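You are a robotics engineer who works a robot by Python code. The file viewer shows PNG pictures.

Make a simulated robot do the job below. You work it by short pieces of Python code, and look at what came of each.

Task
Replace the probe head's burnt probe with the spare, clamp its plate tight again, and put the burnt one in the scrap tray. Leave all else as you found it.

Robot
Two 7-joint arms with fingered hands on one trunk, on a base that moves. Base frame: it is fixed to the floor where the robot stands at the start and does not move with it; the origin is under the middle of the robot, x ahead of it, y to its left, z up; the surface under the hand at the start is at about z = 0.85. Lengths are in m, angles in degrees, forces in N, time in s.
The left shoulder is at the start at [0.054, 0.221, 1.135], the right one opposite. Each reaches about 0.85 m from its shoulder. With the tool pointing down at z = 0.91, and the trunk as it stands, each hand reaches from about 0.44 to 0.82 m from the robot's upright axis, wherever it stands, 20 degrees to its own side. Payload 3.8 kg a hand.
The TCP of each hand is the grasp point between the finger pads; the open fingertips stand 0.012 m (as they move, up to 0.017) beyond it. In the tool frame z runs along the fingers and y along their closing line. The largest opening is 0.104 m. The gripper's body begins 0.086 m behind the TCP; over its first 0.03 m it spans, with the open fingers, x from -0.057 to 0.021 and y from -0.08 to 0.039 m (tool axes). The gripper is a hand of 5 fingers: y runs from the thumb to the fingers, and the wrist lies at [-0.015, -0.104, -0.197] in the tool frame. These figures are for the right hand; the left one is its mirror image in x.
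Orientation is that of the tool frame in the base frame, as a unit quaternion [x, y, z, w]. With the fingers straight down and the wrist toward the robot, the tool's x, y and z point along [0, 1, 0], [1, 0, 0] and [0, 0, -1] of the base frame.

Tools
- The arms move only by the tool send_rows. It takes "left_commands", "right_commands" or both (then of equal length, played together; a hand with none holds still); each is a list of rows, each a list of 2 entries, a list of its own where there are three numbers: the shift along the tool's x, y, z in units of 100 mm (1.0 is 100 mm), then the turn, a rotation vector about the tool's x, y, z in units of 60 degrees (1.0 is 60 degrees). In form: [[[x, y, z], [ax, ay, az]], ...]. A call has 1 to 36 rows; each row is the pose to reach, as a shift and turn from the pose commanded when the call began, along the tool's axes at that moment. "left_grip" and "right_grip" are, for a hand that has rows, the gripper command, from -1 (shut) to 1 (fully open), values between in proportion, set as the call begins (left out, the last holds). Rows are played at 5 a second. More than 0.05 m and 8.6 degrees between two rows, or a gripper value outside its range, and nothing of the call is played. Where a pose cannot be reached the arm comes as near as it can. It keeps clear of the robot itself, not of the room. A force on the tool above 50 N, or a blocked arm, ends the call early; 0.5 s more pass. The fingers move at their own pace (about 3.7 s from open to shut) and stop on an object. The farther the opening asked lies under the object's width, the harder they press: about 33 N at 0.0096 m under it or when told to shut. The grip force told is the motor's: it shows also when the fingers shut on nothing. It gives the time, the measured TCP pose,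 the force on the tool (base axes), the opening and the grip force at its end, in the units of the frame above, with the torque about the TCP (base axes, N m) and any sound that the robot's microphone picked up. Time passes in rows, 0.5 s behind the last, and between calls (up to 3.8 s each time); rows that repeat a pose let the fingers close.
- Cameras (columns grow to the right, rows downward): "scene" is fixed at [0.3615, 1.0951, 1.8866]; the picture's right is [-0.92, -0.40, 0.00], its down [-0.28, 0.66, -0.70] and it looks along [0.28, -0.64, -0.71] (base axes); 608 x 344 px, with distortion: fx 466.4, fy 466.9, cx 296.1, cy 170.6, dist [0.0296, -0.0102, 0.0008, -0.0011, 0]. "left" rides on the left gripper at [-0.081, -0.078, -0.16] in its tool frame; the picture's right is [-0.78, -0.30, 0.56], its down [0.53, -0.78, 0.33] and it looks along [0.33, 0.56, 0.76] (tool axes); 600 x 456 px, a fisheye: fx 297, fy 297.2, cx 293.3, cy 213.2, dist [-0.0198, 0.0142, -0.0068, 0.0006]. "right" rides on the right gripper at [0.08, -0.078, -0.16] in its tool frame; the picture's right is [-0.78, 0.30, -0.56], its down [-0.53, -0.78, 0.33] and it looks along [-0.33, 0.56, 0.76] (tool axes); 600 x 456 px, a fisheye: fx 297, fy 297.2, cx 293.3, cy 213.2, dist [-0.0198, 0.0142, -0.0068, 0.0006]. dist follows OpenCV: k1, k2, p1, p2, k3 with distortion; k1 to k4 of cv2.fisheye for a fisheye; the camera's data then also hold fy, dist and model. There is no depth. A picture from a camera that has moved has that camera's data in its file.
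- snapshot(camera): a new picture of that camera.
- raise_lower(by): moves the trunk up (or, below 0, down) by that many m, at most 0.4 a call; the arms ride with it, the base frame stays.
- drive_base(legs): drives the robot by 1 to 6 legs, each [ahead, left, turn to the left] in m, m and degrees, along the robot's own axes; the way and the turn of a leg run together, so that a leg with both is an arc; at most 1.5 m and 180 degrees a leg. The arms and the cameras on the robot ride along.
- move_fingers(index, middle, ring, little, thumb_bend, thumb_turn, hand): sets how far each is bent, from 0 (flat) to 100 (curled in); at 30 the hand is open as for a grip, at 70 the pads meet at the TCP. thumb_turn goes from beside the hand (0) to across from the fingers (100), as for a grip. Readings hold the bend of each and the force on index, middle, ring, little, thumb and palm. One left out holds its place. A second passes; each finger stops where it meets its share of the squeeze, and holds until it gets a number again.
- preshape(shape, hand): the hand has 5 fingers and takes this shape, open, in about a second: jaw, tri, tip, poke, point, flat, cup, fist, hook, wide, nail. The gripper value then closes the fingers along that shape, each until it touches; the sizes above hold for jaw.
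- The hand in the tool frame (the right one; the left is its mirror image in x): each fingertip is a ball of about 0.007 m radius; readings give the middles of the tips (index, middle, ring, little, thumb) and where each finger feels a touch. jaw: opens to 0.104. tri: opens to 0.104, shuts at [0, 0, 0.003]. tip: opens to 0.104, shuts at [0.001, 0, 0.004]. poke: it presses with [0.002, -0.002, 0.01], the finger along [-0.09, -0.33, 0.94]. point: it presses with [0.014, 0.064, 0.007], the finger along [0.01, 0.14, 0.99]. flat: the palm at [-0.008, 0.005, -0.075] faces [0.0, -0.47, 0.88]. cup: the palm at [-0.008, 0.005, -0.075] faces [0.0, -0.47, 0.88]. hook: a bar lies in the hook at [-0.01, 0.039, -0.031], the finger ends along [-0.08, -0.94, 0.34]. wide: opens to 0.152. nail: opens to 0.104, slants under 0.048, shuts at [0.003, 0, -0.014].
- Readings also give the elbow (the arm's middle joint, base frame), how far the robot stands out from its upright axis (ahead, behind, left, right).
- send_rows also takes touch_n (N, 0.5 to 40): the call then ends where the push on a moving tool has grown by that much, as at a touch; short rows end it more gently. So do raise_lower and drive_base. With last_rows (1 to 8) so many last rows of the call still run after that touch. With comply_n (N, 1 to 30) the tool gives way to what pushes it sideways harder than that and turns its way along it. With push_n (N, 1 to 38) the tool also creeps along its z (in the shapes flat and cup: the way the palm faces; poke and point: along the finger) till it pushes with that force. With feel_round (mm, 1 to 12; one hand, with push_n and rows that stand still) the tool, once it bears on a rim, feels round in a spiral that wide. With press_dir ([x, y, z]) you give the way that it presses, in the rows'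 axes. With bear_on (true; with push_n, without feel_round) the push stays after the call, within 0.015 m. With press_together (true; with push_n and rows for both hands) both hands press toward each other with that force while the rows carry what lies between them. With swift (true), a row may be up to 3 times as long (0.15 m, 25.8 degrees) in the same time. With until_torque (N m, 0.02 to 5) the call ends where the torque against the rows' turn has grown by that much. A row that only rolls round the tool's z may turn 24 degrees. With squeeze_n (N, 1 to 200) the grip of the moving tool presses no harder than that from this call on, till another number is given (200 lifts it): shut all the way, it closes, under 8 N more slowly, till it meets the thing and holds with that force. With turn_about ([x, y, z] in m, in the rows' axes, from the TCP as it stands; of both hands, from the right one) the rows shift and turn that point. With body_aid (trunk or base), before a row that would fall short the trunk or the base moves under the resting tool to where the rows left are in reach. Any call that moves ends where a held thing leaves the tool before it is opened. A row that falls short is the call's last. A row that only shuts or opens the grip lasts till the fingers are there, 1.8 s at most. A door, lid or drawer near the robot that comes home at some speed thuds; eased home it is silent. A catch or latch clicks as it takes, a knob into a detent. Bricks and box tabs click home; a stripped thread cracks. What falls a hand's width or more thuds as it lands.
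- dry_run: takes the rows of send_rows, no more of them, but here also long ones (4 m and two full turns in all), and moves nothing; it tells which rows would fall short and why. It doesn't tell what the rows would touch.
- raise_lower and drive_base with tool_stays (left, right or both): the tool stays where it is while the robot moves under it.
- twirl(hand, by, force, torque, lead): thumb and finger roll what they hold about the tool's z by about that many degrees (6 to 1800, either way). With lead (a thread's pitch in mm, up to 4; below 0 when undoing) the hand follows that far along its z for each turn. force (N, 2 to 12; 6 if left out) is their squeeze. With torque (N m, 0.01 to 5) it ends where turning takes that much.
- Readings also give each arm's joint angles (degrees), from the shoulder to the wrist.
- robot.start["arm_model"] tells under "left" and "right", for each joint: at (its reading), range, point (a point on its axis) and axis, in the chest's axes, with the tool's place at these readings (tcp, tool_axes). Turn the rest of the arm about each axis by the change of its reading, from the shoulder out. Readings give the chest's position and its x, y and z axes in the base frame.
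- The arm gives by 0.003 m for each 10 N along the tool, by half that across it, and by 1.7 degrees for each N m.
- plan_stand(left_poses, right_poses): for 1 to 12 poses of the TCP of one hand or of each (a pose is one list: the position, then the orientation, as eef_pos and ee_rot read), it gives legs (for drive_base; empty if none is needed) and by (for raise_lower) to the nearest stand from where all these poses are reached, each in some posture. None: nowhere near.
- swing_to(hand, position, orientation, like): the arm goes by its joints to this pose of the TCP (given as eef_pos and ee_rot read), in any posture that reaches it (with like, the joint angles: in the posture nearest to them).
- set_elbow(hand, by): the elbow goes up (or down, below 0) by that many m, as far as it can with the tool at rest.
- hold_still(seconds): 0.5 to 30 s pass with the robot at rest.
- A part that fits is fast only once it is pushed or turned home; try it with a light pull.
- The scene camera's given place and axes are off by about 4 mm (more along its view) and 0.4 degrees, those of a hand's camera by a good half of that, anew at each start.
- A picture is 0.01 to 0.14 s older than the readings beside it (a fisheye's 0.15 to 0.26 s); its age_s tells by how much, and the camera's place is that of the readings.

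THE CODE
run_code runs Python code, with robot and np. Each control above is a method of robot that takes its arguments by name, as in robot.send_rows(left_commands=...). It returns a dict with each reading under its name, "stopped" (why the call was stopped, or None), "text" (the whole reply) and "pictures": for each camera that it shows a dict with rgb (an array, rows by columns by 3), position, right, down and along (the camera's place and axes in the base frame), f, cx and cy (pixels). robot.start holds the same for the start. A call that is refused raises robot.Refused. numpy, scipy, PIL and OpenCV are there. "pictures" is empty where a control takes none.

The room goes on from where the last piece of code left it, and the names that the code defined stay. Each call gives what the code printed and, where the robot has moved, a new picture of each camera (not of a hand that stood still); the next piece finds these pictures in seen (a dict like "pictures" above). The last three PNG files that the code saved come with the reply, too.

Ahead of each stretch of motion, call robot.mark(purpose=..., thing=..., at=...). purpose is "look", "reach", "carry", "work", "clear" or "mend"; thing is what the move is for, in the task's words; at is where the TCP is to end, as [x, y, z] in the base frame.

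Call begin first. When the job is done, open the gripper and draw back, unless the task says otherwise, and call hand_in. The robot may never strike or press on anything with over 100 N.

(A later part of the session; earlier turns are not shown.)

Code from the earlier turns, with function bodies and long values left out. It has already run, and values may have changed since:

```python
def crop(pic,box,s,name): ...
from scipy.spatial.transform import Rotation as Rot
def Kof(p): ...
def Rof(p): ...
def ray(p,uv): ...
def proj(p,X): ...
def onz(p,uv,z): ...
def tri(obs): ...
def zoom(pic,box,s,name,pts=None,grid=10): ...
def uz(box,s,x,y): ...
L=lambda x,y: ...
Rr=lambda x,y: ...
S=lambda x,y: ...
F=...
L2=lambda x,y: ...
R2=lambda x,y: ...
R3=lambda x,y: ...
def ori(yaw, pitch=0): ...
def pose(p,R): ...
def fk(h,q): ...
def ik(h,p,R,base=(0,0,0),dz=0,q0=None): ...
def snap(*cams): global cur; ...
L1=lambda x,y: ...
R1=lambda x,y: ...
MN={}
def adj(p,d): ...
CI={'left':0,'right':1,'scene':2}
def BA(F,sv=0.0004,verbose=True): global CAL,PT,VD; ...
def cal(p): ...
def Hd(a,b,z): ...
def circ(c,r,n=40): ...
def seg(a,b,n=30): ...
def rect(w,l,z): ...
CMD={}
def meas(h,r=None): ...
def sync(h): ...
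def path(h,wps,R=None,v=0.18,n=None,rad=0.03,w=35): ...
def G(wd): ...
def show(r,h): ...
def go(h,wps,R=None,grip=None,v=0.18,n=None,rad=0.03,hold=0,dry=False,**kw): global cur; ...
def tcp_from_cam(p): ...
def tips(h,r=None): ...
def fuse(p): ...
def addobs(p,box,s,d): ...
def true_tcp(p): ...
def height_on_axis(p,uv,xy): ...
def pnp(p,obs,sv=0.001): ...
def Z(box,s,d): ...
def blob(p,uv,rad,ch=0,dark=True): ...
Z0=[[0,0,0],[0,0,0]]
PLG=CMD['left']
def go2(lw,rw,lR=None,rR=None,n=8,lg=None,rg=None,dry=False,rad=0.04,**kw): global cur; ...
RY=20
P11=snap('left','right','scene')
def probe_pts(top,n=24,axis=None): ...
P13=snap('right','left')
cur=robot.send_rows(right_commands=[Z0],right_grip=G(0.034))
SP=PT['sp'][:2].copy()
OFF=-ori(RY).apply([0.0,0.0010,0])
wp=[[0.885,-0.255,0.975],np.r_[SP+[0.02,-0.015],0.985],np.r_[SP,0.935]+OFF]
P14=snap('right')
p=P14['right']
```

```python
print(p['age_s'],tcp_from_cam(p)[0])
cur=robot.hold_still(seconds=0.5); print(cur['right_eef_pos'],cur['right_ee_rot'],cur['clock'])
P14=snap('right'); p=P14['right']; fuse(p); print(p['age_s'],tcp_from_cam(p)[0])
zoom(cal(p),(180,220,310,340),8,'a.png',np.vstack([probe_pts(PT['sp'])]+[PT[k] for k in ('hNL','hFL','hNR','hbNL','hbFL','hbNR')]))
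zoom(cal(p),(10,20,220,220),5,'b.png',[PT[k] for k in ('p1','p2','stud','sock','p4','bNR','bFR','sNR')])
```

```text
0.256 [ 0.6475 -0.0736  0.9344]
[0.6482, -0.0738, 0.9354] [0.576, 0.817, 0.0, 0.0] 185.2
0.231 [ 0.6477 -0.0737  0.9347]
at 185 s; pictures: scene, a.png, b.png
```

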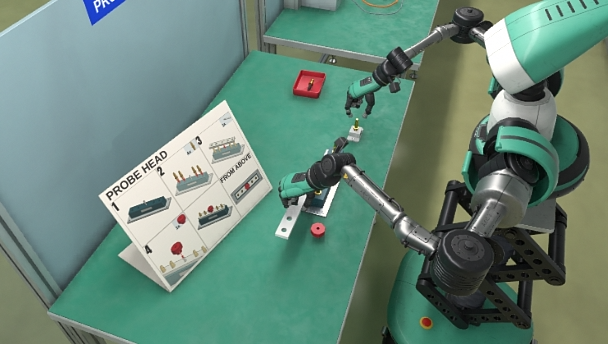

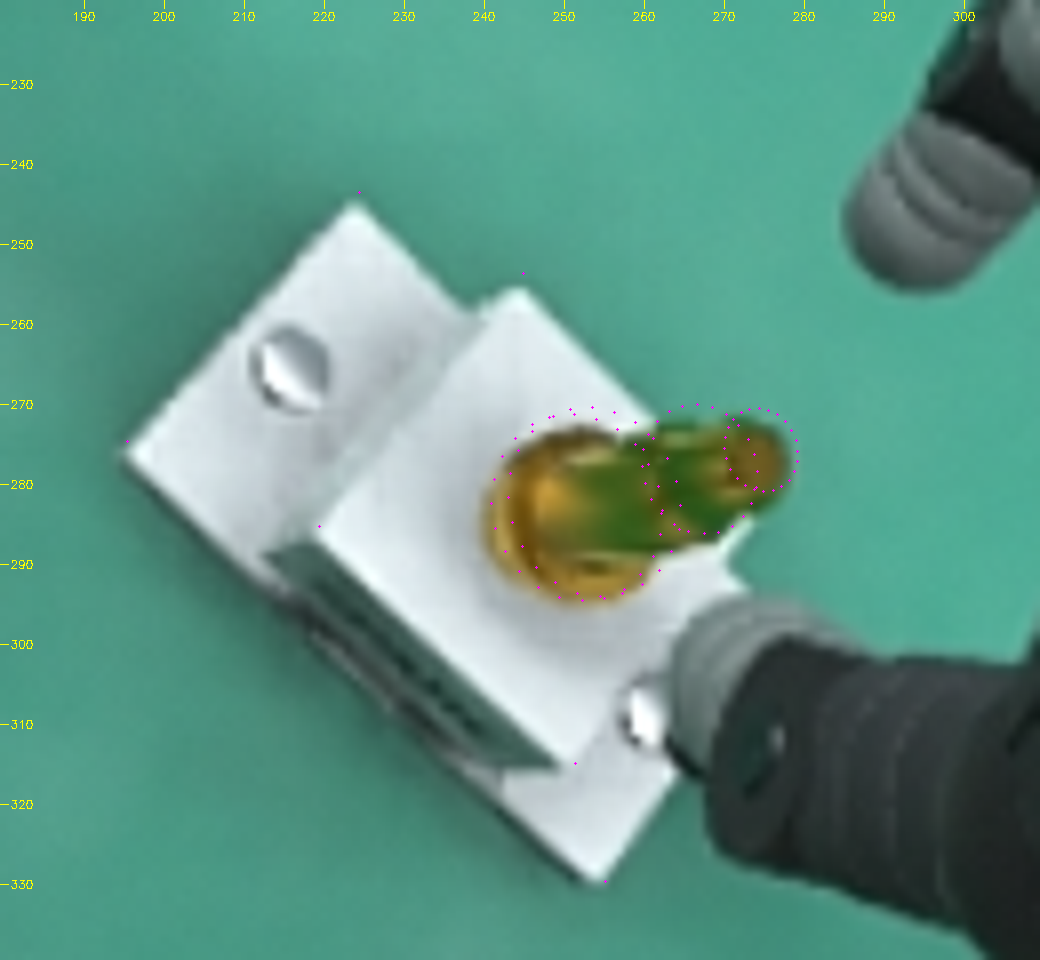

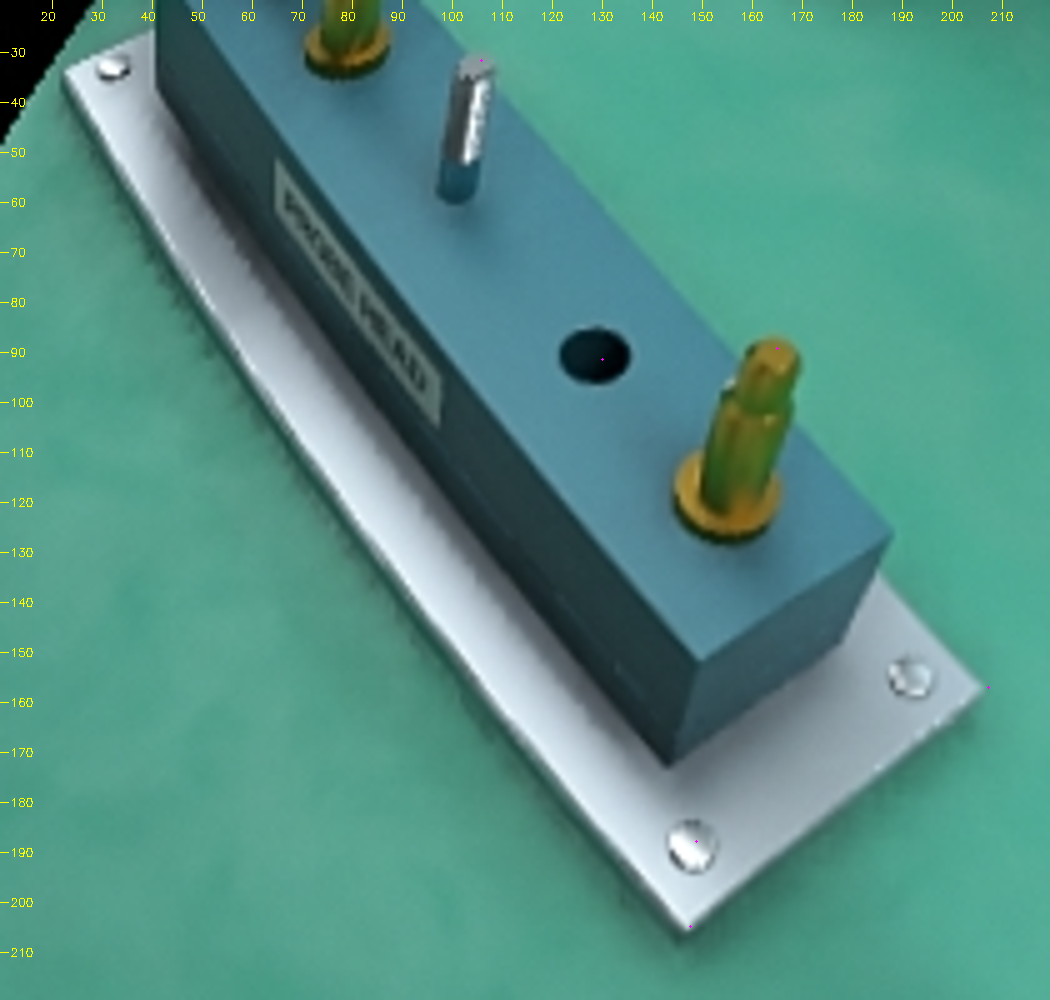

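```python
addobs(p,(180,220),8,{'sp':(755,462),'hNL':(313,538),'hFL':(518,284),'hNR':(563,769),'hbNL':(122,454),'hbFL':(355,201),'hbNR':(598,885)})
addobs(p,(10,20),5,{'stud':(477,66),'sock':(595,356),'p4':(773,354),'bNR':(686,929),'bFR':(985,687),'sNR':(692,845),'bNL':(62,73),'sNL':(113,68),'blkNRtop':(700,660),'blkNRbot':(669,769)})
BA(F,sv=0.001,verbose=False)
for k in ('p1','p2','stud','p3','sock','p4','sp','nutT'): print(k,PT[k])
a,b=true_tcp(p); print('tcp',a,np.degrees((b*ori(RY).inv()).as_rotvec()))
print('spare in tool',b.inv().apply(PT['sp']-a),'holder',b.inv().apply((PT['hFL']+PT['hNR'])/2-a))
a13,b13=true_tcp(P13['right']); print(a13,'socket in tool at extraction',b13.inv().apply(PT['sock']-a13),b13.inv().apply(PT['p3']-a13))
MC={c:adj(MN[c],CAL[CI[c]]) for c in MN}
print('burnt top in tool',onz(MC['right'],uz((225,245),11,878,238),-0.0163),'bottom',onz(MC['right'],uz((225,245),11,370,432),0.0437))
```

```text
rms 0.7644448366321336
[[ 0.0025  0.0014 -0.0016  0.003  -0.0041  0.0012]
 [-0.0003 -0.0032  0.0024 -0.      0.0021 -0.0042]
 [ 0.0017 -0.0006  0.001   0.0008  0.0004 -0.0026]]
p1 [0.6559 0.2563 0.9309]
p2 [0.6583 0.2178 0.9314]
stud [0.6618 0.1678 0.9241]
p3 [0.6653 0.118  0.9311]
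sock [0.6652 0.1178 0.8942]
p4 [0.6678 0.0798 0.9316]
sp [ 0.6486 -0.0737  0.9171]
nutT [0.6139 0.3616 0.8772]
tcp [ 0.6485 -0.0736  0.9352] [ 0.001   0.0716 -0.4164]
spare in tool [-0.0001  0.0001  0.0181] holder [0.     0.0002 0.062 ]
[0.6659 0.1184 0.9645] socket in tool at extraction [-0.0004 -0.001   0.0703] [-0.0001 -0.0007  0.0334]
burnt top in tool [-0.001   0.0018 -0.0163] bottom [-0.0013 -0.0006  0.0437]
at 185 s; pictures: none, as the robot has not moved
```

```python
CMD['right']=(a,b)
tgt=PT['sp']-ori(RY).apply([-0.0003,0.0010,-0.0170])
go('right',[tgt],ori(RY),grip=G(0.025),n=5)
cur=robot.send_rows(right_commands=[Z0],right_grip=-1,squeeze_n=12); show(cur,'right')
P15=snap('right'); fuse(P15['right'])
if cur['right_finger forces'][0]>6 and np.linalg.norm(cur['right_contact_force'])<5:
    robot.mark(purpose='carry',thing="the spare probe",at=[0.6645,0.118,0.9145])
    go('right',[tgt+[0,0,0.03]],n=6,touch_n=10)
P16=snap('right','scene'); fuse(P16['right'])
zoom(P15['right'],(225,245,325,325),9,'a.png')
zoom(P16['right'],(225,245,325,325),11,'b.png')
```

```text
t 186.6 stopped None
  right eef_pos [0.6474, -0.0735, 0.9]
  right ee_rot [0.573, 0.819, -0.001, -0.001]
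  right contact_force [0.1, 0.2, 0.9]
  right ft_torque [-0.03, -0.01, -0.02]
  right width 0.0262
  right grip_force 0.0
  right finger forces [0.0, 0.1, 0.1, 0.0, 0.1, 0.0]
  right fingertips [[0.0007, 0.0192, 0.0042], [-0.008, -0.004, -0.047], [-0.0255, -0.0067, -0.0552], [-0.036, -0.0079, -0.062], [0.0003, -0.0199, 0.002]]
  right joint angles [92.8, 53.8, -90.2, 123.0, -125.9, 64.9, -123.4]
  > left_touch: [[0.0004, 0.0155, 0.0041], -, -, -, [-0.0005, -0.0177, 0.0028]]
  > right joints allow a turn about the tool's z of: [320.0, -30.0]
  cmd [ 0.6475 -0.0738  0.9001] err [-0.0001  0.0003 -0.0001] [-0.0282  0.1597  0.0441]
t 188.4 stopped None
  right eef_pos [0.6474, -0.0734, 0.8999]
  right ee_rot [0.573, 0.819, -0.001, -0.001]
  right contact_force [0.6, 0.0, -0.2]
  right ft_torque [-0.02, -0.02, 0.05]
  right width 0.0088
  right grip_force 11.4
  right finger forces [10.9, 0.0, 0.1, 0.0, 10.6, 0.0]
  right fingertips [[0.0009, 0.0105, 0.0039], [-0.0082, -0.0027, -0.0525], [-0.0256, -0.0072, -0.0612], [-0.0363, -0.0081, -0.0669], [-0.0003, -0.0106, 0.0016]]
  right joint angles [92.8, 53.8, -90.2, 123.0, -126.0, 64.9, -123.4]
  > left_touch: [[0.0004, 0.0159, 0.0042], -, -, -, [0.0, -0.0179, 0.0026]]
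  > right_touch: [[0.0003, 0.0054, 0.0037], -, -, -, [-0.0006, -0.0062, 0.0017]]
  > right joints allow a turn about the tool's z of: [320.0, -30.0]
t 190.1 stopped None
  right eef_pos [0.6466, -0.0747, 0.9313]
  right ee_rot [0.573, 0.819, -0.001, -0.001]
  right contact_force [-0.4, -0.6, 0.2]
  right ft_torque [0.02, -0.03, -0.02]
  right width 0.0081
  right grip_force 12.3
  right finger forces [10.4, 0.0, 0.1, 0.0, 10.2, 0.0]
  right fingertips [[0.0009, 0.0105, 0.0039], [-0.0074, -0.002, -0.0584], [-0.0256, -0.004, -0.0662], [-0.037, -0.0048, -0.0713], [0.0005, -0.0106, 0.0025]]
  right joint angles [96.6, 54.0, -88.9, 123.2, -121.1, 66.9, -124.8]
  > left_touch: [[-0.0004, 0.0157, 0.0038], -, -, -, [-0.0001, -0.0182, 0.0033]]
  > right_touch: [[-0.0003, 0.005, 0.0042], -, -, -, [0.0006, -0.0066, 0.0031]]
  > right joints allow a turn about the tool's z of: [320.0, -30.0]
  cmd [ 0.6475 -0.0738  0.9301] err [-0.0009 -0.0009  0.0012] [-0.0282  0.1597  0.0441]
at 190 s; pictures: scene, right, a.png, b.png
```

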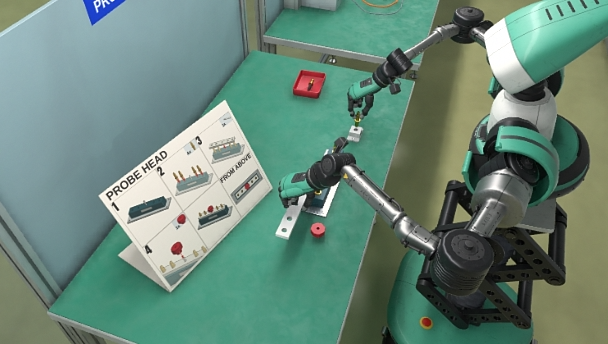

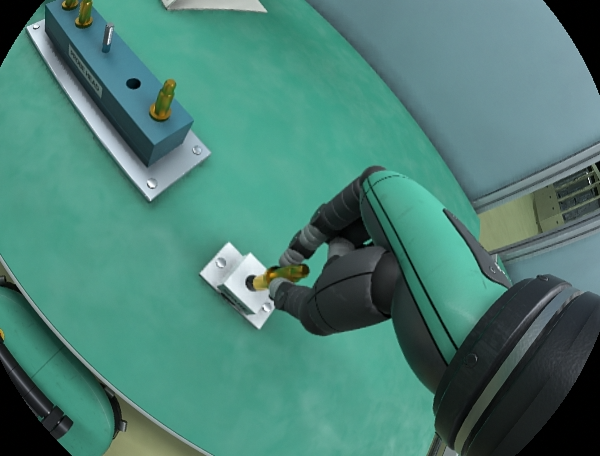

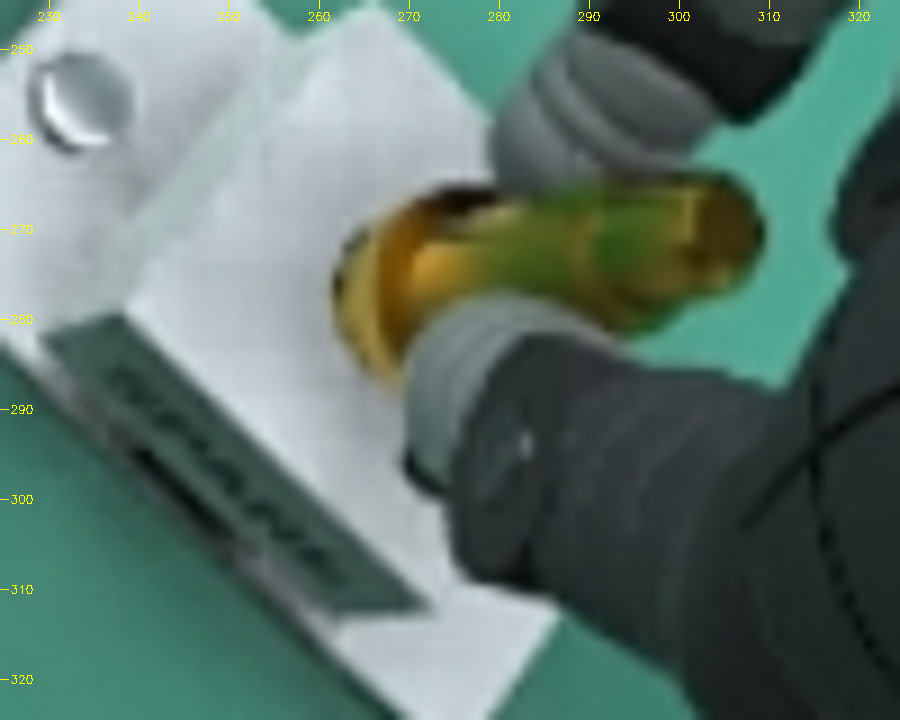

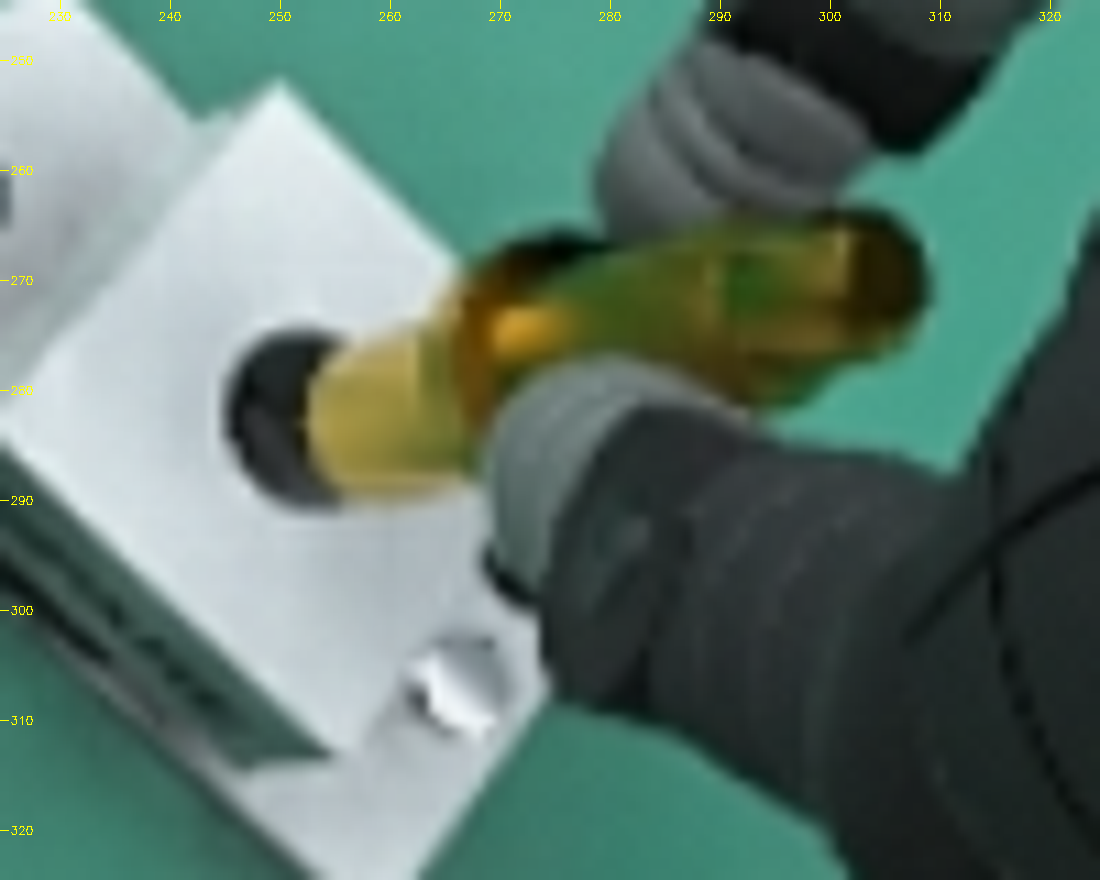

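```python
ttop=onz(MC['right'],uz((225,245),11,872,279),-0.017); tbot=onz(MC['right'],uz((225,245),11,381,417),0.043)
print(ttop,tbot)
ax=(tbot-ttop)/np.linalg.norm(tbot-ttop); cr=np.cross(ax,[0,0,1]); print('tilt',np.degrees(cr))
RI=ori(RY)*Rot.from_rotvec(cr)
SK=np.r_[(PT['sock'][:2]+PT['p3'][:2])/2,0.8942]
hov=SK+[0,0,0.008]-RI.apply(tbot)
p0=CMD['right'][0]
go('right',[[p0[0],p0[1]+0.01,0.997],np.r_[hov[:2],0.997],hov],RI,rad=0.025,v=0.15,hold=2)
P17=snap('right','left'); p=P17['right']; fuse(p)
zoom(cal(p),(200,215,325,325),9,'a.png',np.vstack([circ(SK,.0065,24),PT['stud']]))
zoom(cal(p),(20,70,400,450),3,'b.png',[PT[k] for k in ('p1','p2','nutT','bNR','bNL','sNR','sNL','hbFL','hbNL')])
zoom(P17['left'],(530,60,600,180),9,'c.png')
```

```text
[-0.0011 -0.0009 -0.017 ] [-0.0014  0.0005  0.043 ]
tilt [ 1.3702  0.3384 -0.    ]
t 192.6 stopped None
  right eef_pos [0.6641, 0.1196, 0.9451]
  right ee_rot [0.572, 0.82, -0.01, -0.011]
  right contact_force [-0.7, 0.0, -1.0]
  right ft_torque [0.03, 0.02, -0.02]
  right width 0.0081
  right grip_force 12.1
  right finger forces [10.3, 0.0, 0.0, 0.0, 10.2, 0.1]
  right fingertips [[0.0009, 0.0105, 0.0039], [-0.0074, -0.002, -0.0584], [-0.0256, -0.004, -0.0662], [-0.037, -0.0048, -0.0713], [0.0005, -0.0106, 0.0025]]
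  right joint angles [100.6, 15.7, -90.4, 98.0, -120.4, 73.9, -112.9]
  > left_touch: [[0.0003, 0.0159, 0.0039], -, -, -, [0.0002, -0.0179, 0.0028]]
  > right_touch: [[-0.0002, 0.0067, 0.0041], -, -, -, [-0.0001, -0.0059, 0.003]]
  > right joints allow a turn about the tool's z of: [100.0, -40.0]
  cmd [0.6653 0.1192 0.9452] err [-0.0012  0.0004 -0.0001] [-0.0625  0.287   0.2041]
at 193 s; pictures: scene, right, a.png, b.png, c.png
```

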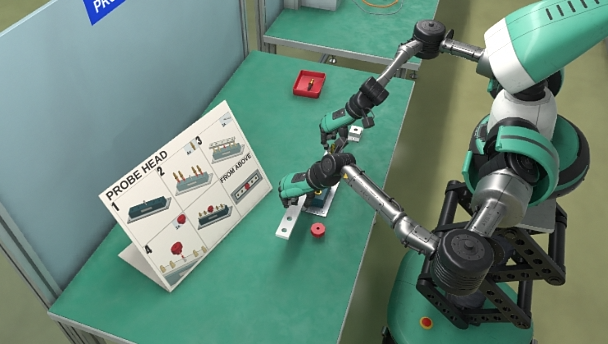

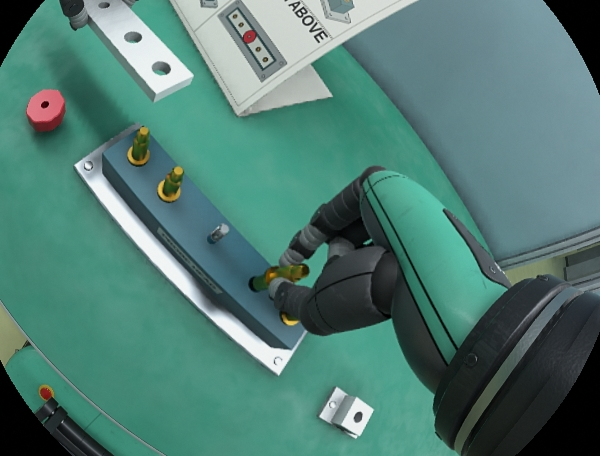

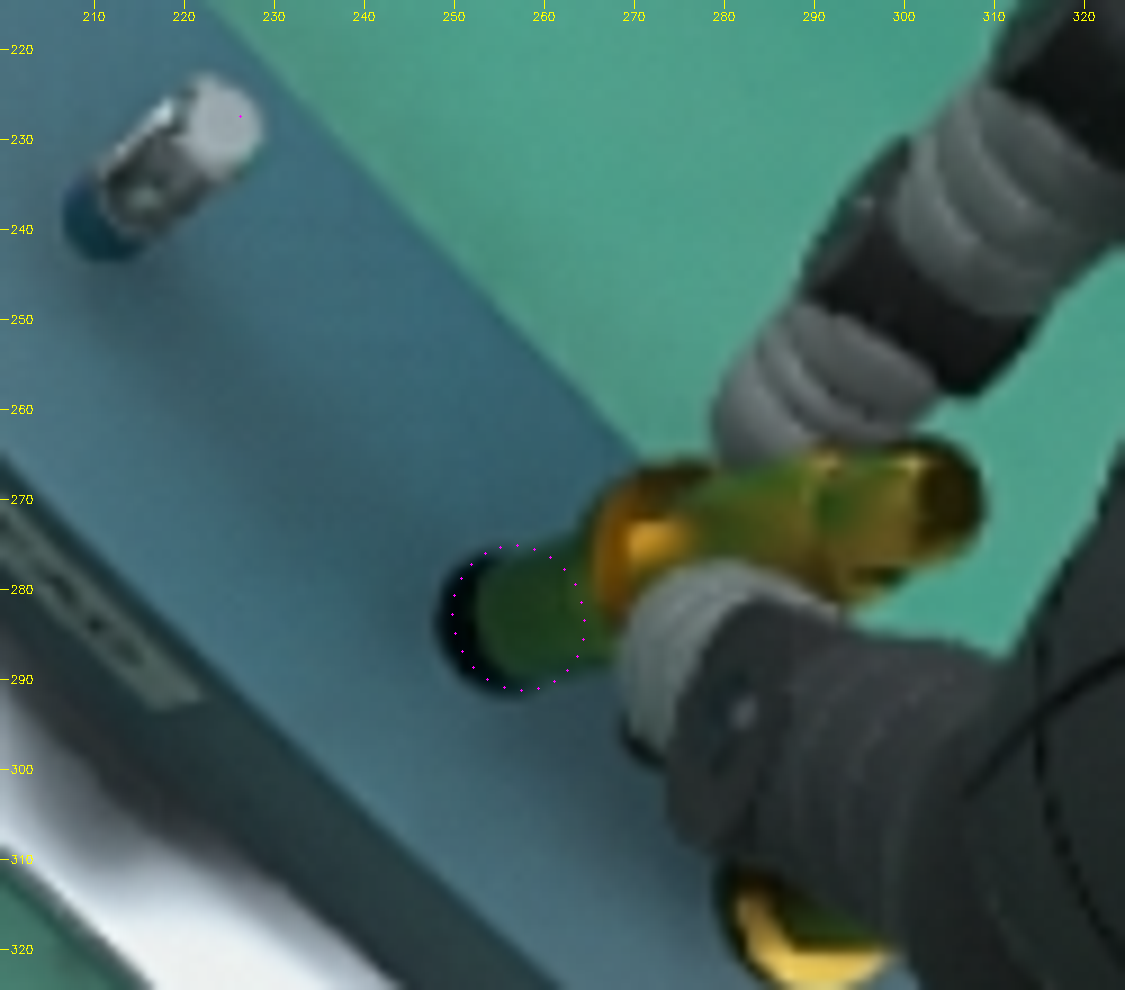

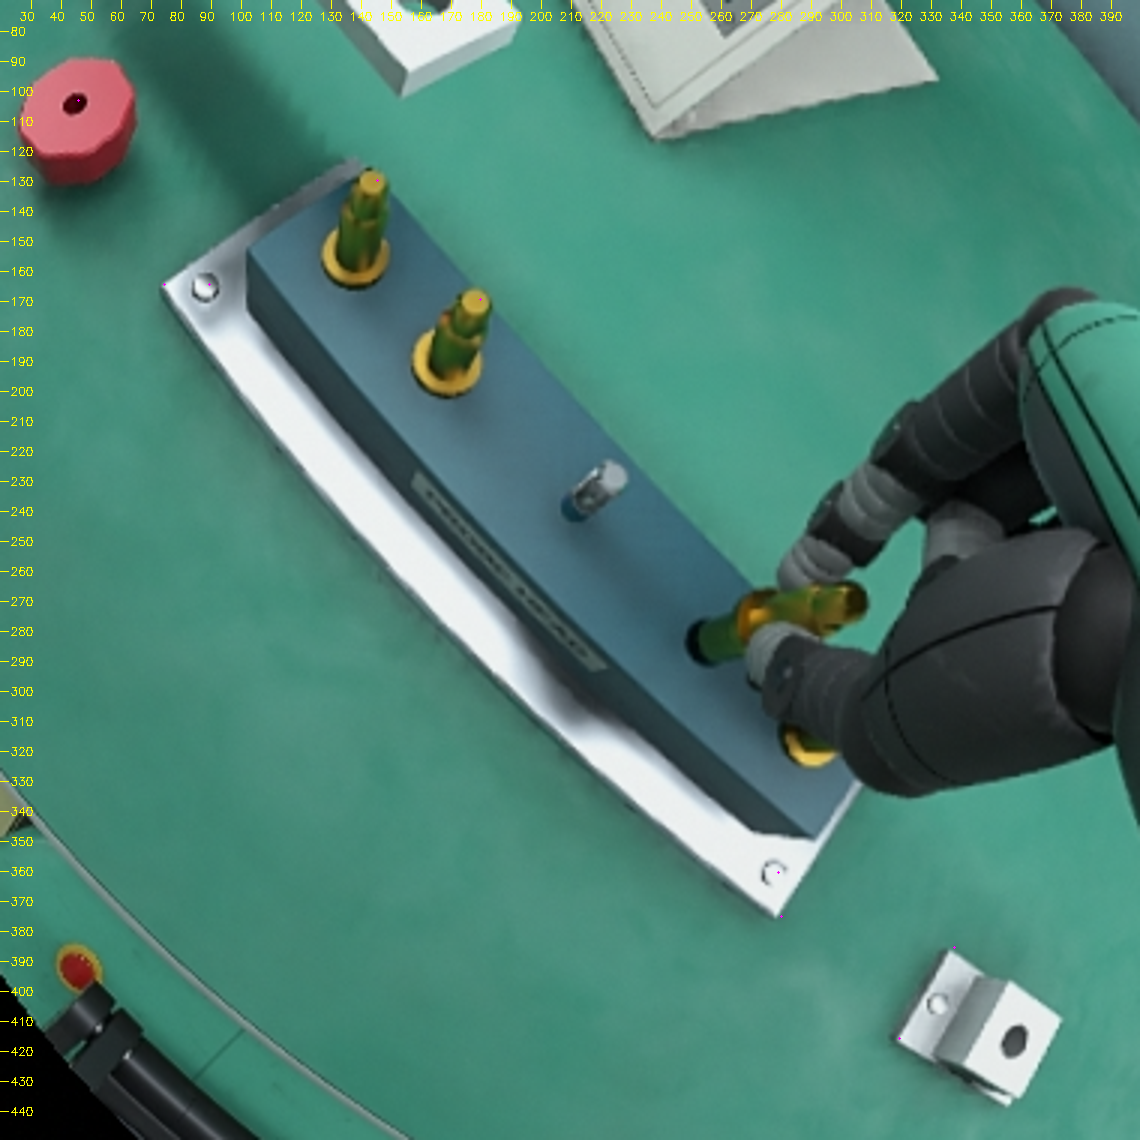

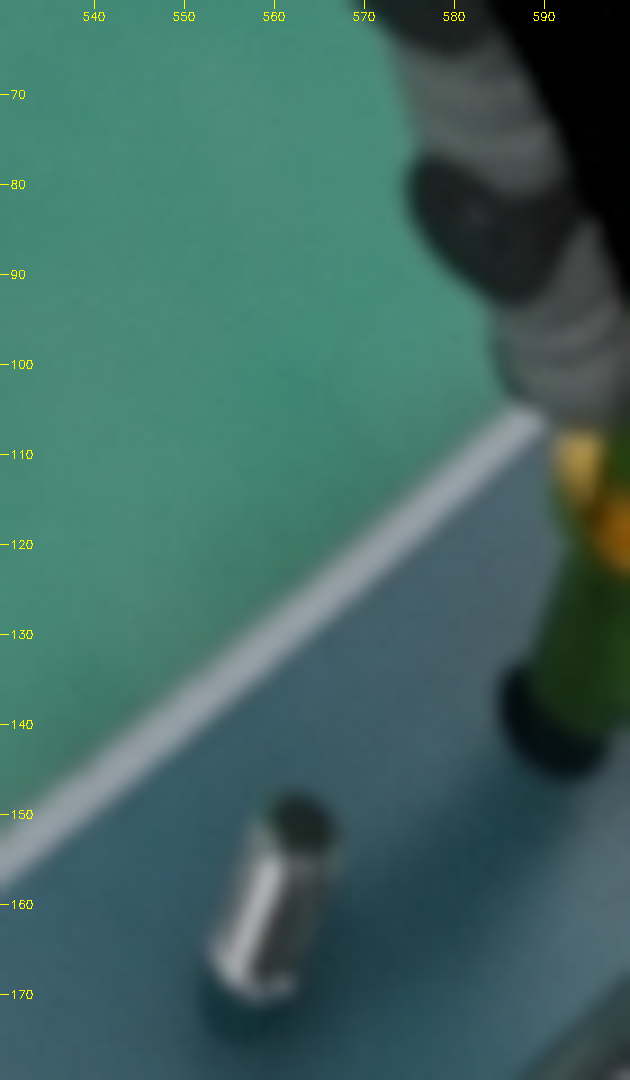

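```python
o=Z((20,70),3,{'p1':(372,181),'p2':(475,302),'nutT':(75,103),'bNL':(161,285),'sNL':(205,287),'bNR':(777,915),'sNR':(774,873),'hbFL':(951,949),'hbNL':(896,1038)})
o.update(Z((200,215),9,{'stud':(224,124),'sock':(499,624)}))
a,b=pnp(p,o)
print('bottom by hand',a+b.apply(tbot)-SK,'top',a+b.apply(ttop)-SK)
X,e=tri([(cal(p),np.array(uz((200,215),9,536,611))),(cal(P11['left']),np.array(uz((530,60),9,583,682)))]); print('bottom by stereo',X-SK,e)
zoom(dict(cal(P11['left']),rgb=np.clip(P17['left']['rgb']*2.0,0,255).astype(np.uint8)),(560,105,600,160),16,'a.png',np.vstack([circ(SK,.0065,24),circ(a+b.apply(tbot),.006,24)]))
zoom(dict(cal(p),rgb=np.clip(p['rgb']*2.0,0,255).astype(np.uint8)),(240,260,290,300),18,'b.png',np.vstack([circ(SK,.0065,24),circ(a+b.apply(tbot),.006,24)]))
```

```text
pnp [ 0.0013 -0.0005 -0.      0.0006 -0.0006 -0.0004] [ 0.   0.4 -0.1 -0.3  0.1 -0.   0.   0.3  0.2 -0.3 -0.   0.5 -0.1 -0.  -0.2 -0.2 -0.2  0.3 -0.2 -0.3  0.6 -0.2]
tcp [0.6646 0.1197 0.9459] [ 0.2068  1.6658 20.1386]
bottom by hand [-0.0009  0.0006  0.0087] top [-0.0006  0.0005  0.0687]
bottom by stereo [-0.0016  0.001   0.0093] [array([-0.5,  0.3]), array([-0.2, -0.6])]
at 193 s; pictures: a.png, b.png
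```

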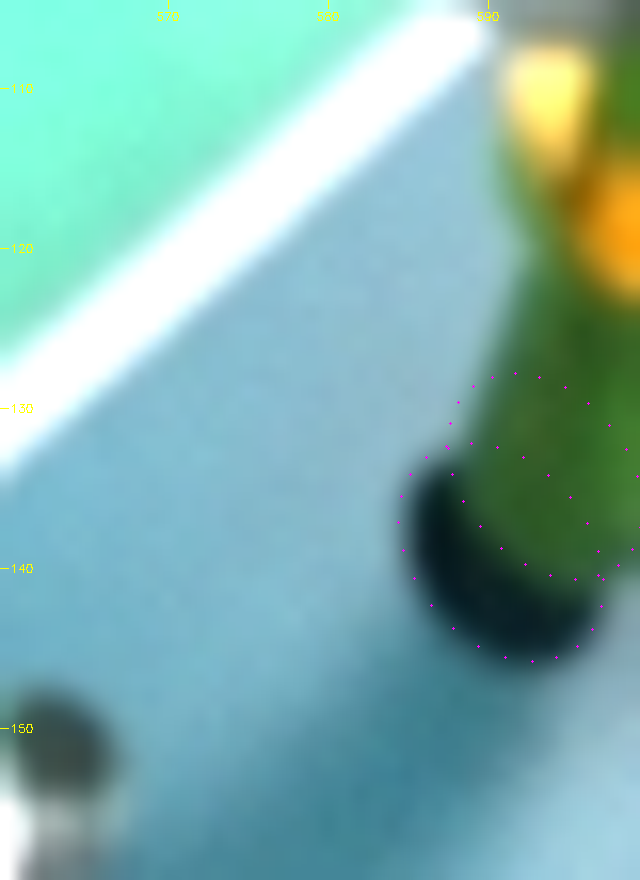

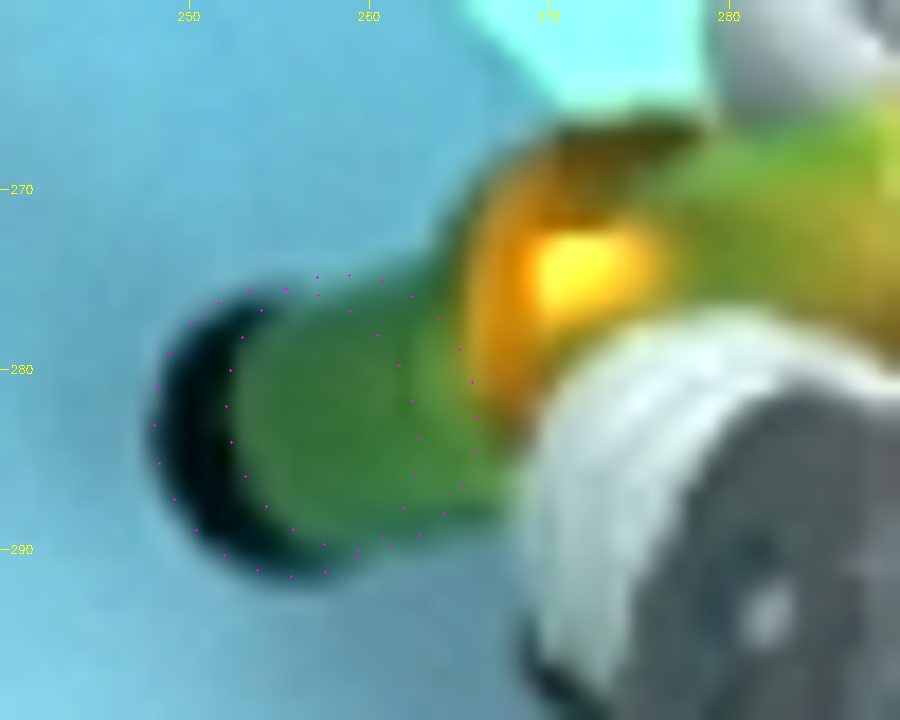

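```python
CMD['right']=(a,b)
q=a+[0.0010,-0.0006,0]
robot.mark(purpose='work',thing="the spare probe",at=[float(q[0]),float(q[1]),0.914])
go('right',[q-[0,0,0.003],np.r_[q[:2],0.9110]],n=12,rad=0.001,touch_n=3)
P18=snap('right','left')
zoom(P18['right'],(140,130,340,330),5,'a.png')
zoom(P18['left'],(480,60,600,230),6,'b.png')
```

```text
t 195.7 stopped stopped in row 12 (right hand): the force on the tool changed by as much as was asked; the commanded pose now lies on the row's line, as far along as the tool got
  right eef_pos [0.6662, 0.1187, 0.9146]
  right ee_rot [0.572, 0.82, -0.01, -0.011]
  right contact_force [-0.1, -0.4, -0.3]
  right ft_torque [-0.03, -0.02, 0.01]
  right width 0.0081
  right grip_force 11.8
  right finger forces [10.7, 0.0, 0.1, 0.0, 10.5, 0.0]
  right fingertips [[0.0009, 0.0105, 0.0039], [-0.0074, -0.002, -0.0584], [-0.0256, -0.004, -0.0662], [-0.037, -0.0048, -0.0713], [0.0005, -0.0106, 0.0025]]
  right joint angles [98.2, 15.6, -92.8, 97.7, -123.5, 71.5, -111.6]
  > left_touch: [[-0.0005, 0.0159, 0.0035], -, -, -, [0.0001, -0.0176, 0.0024]]
  > right_touch: [[0.0002, 0.0062, 0.0041], -, -, -, [-0.0007, -0.0058, 0.0027]]
  > right joints allow a turn about the tool's z of: [100.0, -40.0]
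  > stopped in row 12 (right hand): the force on the tool changed by as much as was asked; the commanded pose now lies on the row's line, as far along as the tool got
  cmd [0.6662 0.1187 0.9146] err [0. 0. 0.] [0. 0. 0.]
at 196 s; pictures: scene, right, a.png, b.png
```

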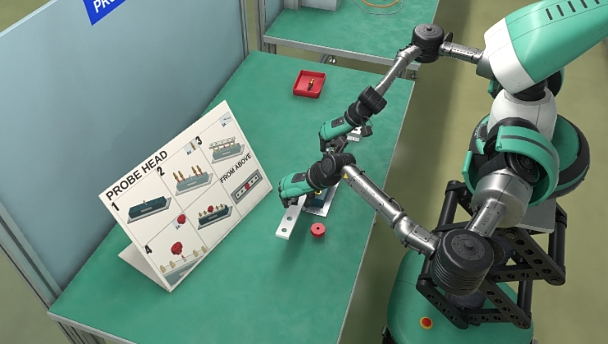

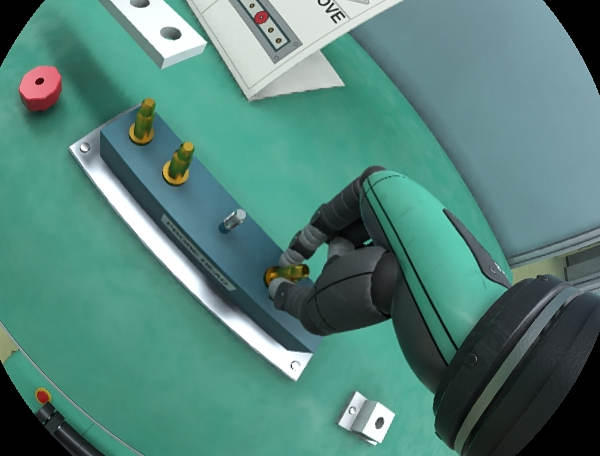

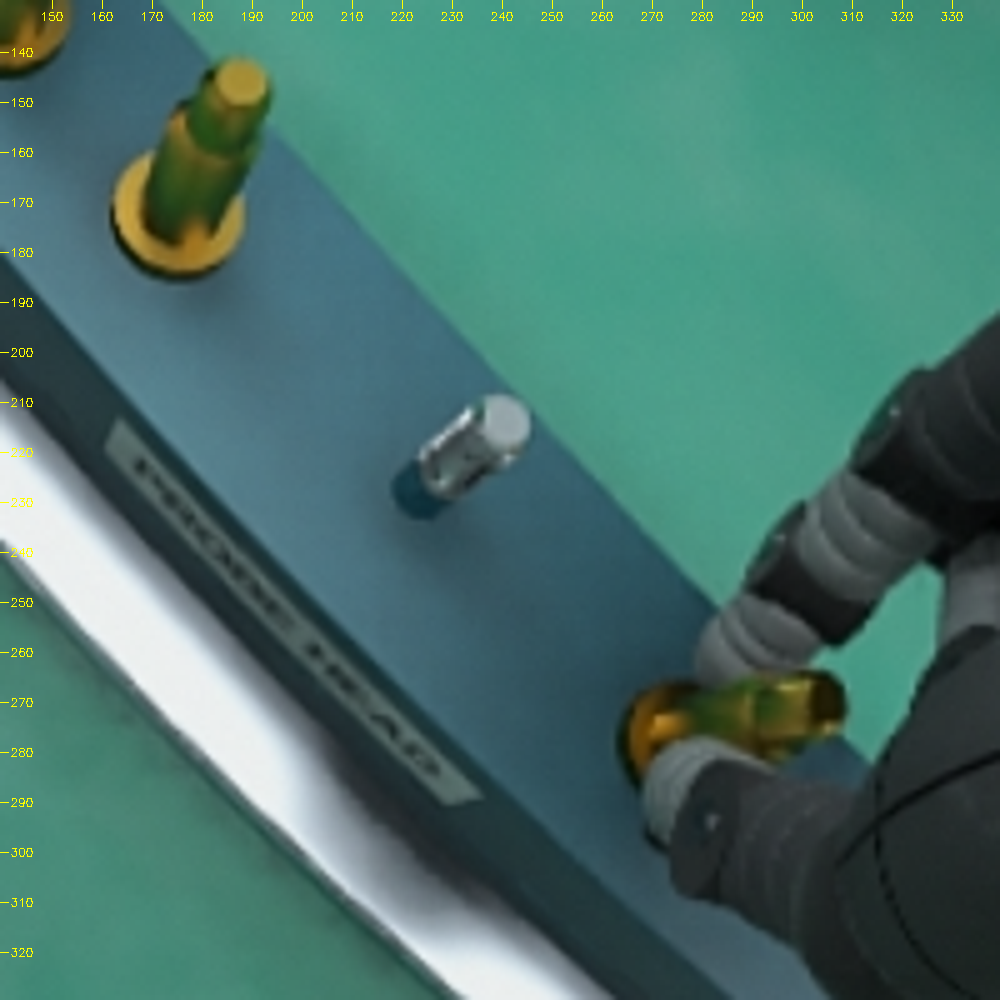

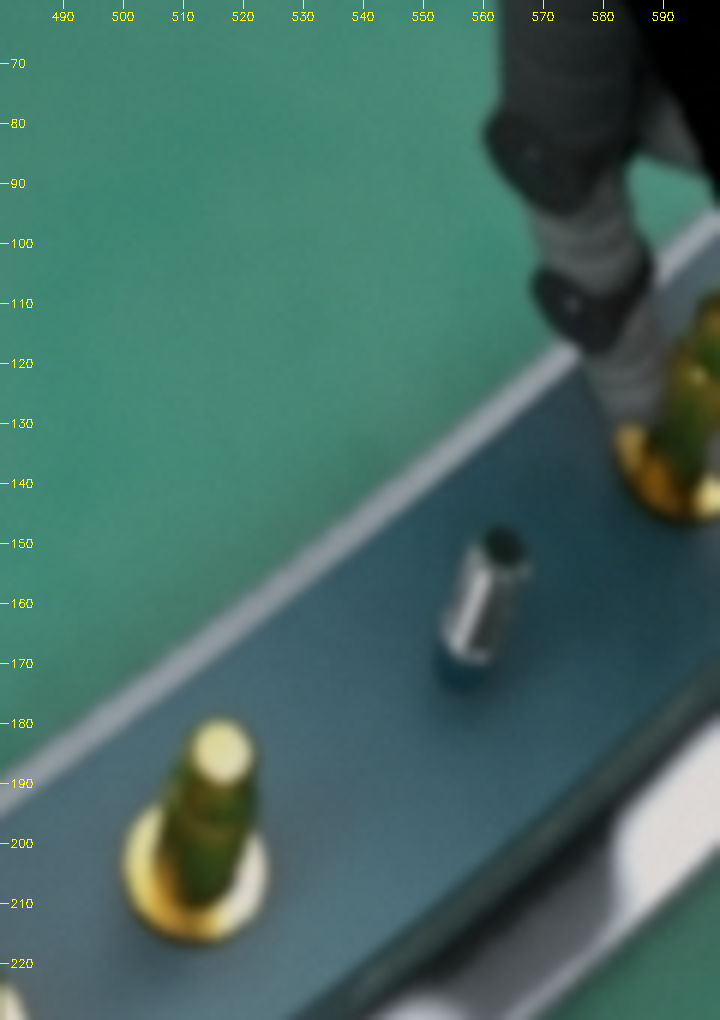

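```python
robot.mark(purpose='clear',thing="the spare probe",at=[0.63,-0.12,0.99])
cur=robot.send_rows(right_commands=[Z0],right_grip=G(0.032)); show(cur,'right')
p0=CMD['right'][0]
go('right',[p0+[0,0,0.045]],n=3)
robot.mark(purpose='carry',thing="the probe head's plate",at=[0.6635,0.168,0.907])
go2([PLG[0]+[0,0,0.05],PLG[0]+[0,0,0.041]],[p0+[0,-0.01,0.07],[0.63,-0.12,0.99]],lR=PLG[1],rR=ori(20),n=10,rad=0.02)
cur=robot.hold_still(seconds=0.5)
P19=snap('left','right','scene'); fuse(P19['left']); fuse(P19['right'])
zoom(P19['left'],(190,125,510,385),4,'a.png')
zoom(P19['right'],(30,0,210,170),7,'b.png')
```

```text
t 197.4 stopped None
  right eef_pos [0.6665, 0.1188, 0.9141]
  right ee_rot [0.572, 0.82, -0.01, -0.011]
  right contact_force [0.0, 0.3, 0.2]
  right ft_torque [0.03, -0.01, -0.01]
  right width 0.0315
  right grip_force 0.1
  right finger forces [0.0, 0.1, 0.0, 0.0, 0.0, 0.0]
  right fingertips [[-0.0002, 0.0228, 0.0042], [-0.0091, -0.0046, -0.0487], [-0.0256, -0.0069, -0.0561], [-0.0361, -0.0086, -0.0626], [-0.0002, -0.0247, 0.003]]
  right joint angles [98.1, 15.6, -92.8, 97.7, -123.6, 71.4, -111.6]
  > left_touch: [[0.0008, 0.0157, 0.0042], -, -, -, [0.0001, -0.0177, 0.0033]]
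  > right joints allow a turn about the tool's z of: [100.0, -40.0]
t 198.6 stopped None
  right eef_pos [0.6645, 0.1176, 0.9583]
  right ee_rot [0.573, 0.82, -0.01, -0.011]
  right contact_force [0.1, 0.0, -0.2]
  right ft_torque [-0.02, 0.0, 0.0]
  right width 0.0315
  right grip_force 0.1
  right finger forces [0.1, 0.0, 0.0, 0.0, 0.0, 0.0]
  right fingertips [[-0.0002, 0.0228, 0.0042], [-0.0092, -0.0037, -0.0481], [-0.0249, -0.0066, -0.0549], [-0.0361, -0.0086, -0.0626], [-0.0002, -0.0247, 0.003]]
  right joint angles [101.9, 15.7, -89.4, 97.8, -118.8, 74.8, -113.8]
  > left_touch: [[-0.0004, 0.0162, 0.004], -, -, -, [0.0001, -0.018, 0.0032]]
  > right joints allow a turn about the tool's z of: [100.0, -40.0]
  cmd [0.6662 0.1187 0.9596] err [-0.0017 -0.0011 -0.0013] [-0.0013 -0.0011 -0.0939]
t 201.0 stopped None
  left eef_pos [0.6618, 0.168, 0.9471]
  left ee_rot [0.683, 0.73, 0.003, 0.0]
  left contact_force [-0.1, 0.2, -1.6]
  left ft_torque [-0.03, -0.06, -0.03]
  left width 0.0285
  left grip_force 14.8
  left finger forces [14.2, 0.0, 0.0, 0.1, 14.3, 0.0]
  left fingertips [[-0.0001, 0.0193, 0.0046], [0.008, -0.0015, -0.0579], [0.0243, -0.0052, -0.0656], [0.0371, -0.0052, -0.0699], [0.0001, -0.023, 0.0023]]
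  left joint angles [120.5, 53.6, -111.6, 123.3, 61.3, -70.4, 80.2]
  > left_touch: [[-0.0003, 0.0162, 0.0042], -, -, -, [0.0002, -0.018, 0.0036]]
  > left joints allow a turn about the tool's z of: [220.0, -110.0]
  > right joints allow a turn about the tool's z of: [320.0, -20.0]
t 201.0 stopped None
  right eef_pos [0.6282, -0.121, 0.989]
  right ee_rot [0.573, 0.82, 0.002, 0.0]
  right contact_force [0.5, 0.2, -0.5]
  right ft_torque [-0.02, 0.01, 0.0]
  right width 0.0315
  right grip_force 0.1
  right finger forces [0.0, 0.0, 0.1, 0.0, 0.0, 0.1]
  right fingertips [[-0.0002, 0.0228, 0.0042], [-0.0092, -0.0037, -0.0481], [-0.0249, -0.0066, -0.0549], [-0.0361, -0.0086, -0.0626], [-0.0002, -0.0247, 0.003]]
  right joint angles [102.2, 64.5, -83.8, 128.4, -109.7, 69.9, -132.3]
  > left_touch: [[-0.0003, 0.0162, 0.0042], -, -, -, [0.0002, -0.018, 0.0036]]
  > left joints allow a turn about the tool's z of: [220.0, -110.0]
  > right joints allow a turn about the tool's z of: [320.0, -20.0]
at 202 s; pictures: scene, right, left, a.png, b.png
```

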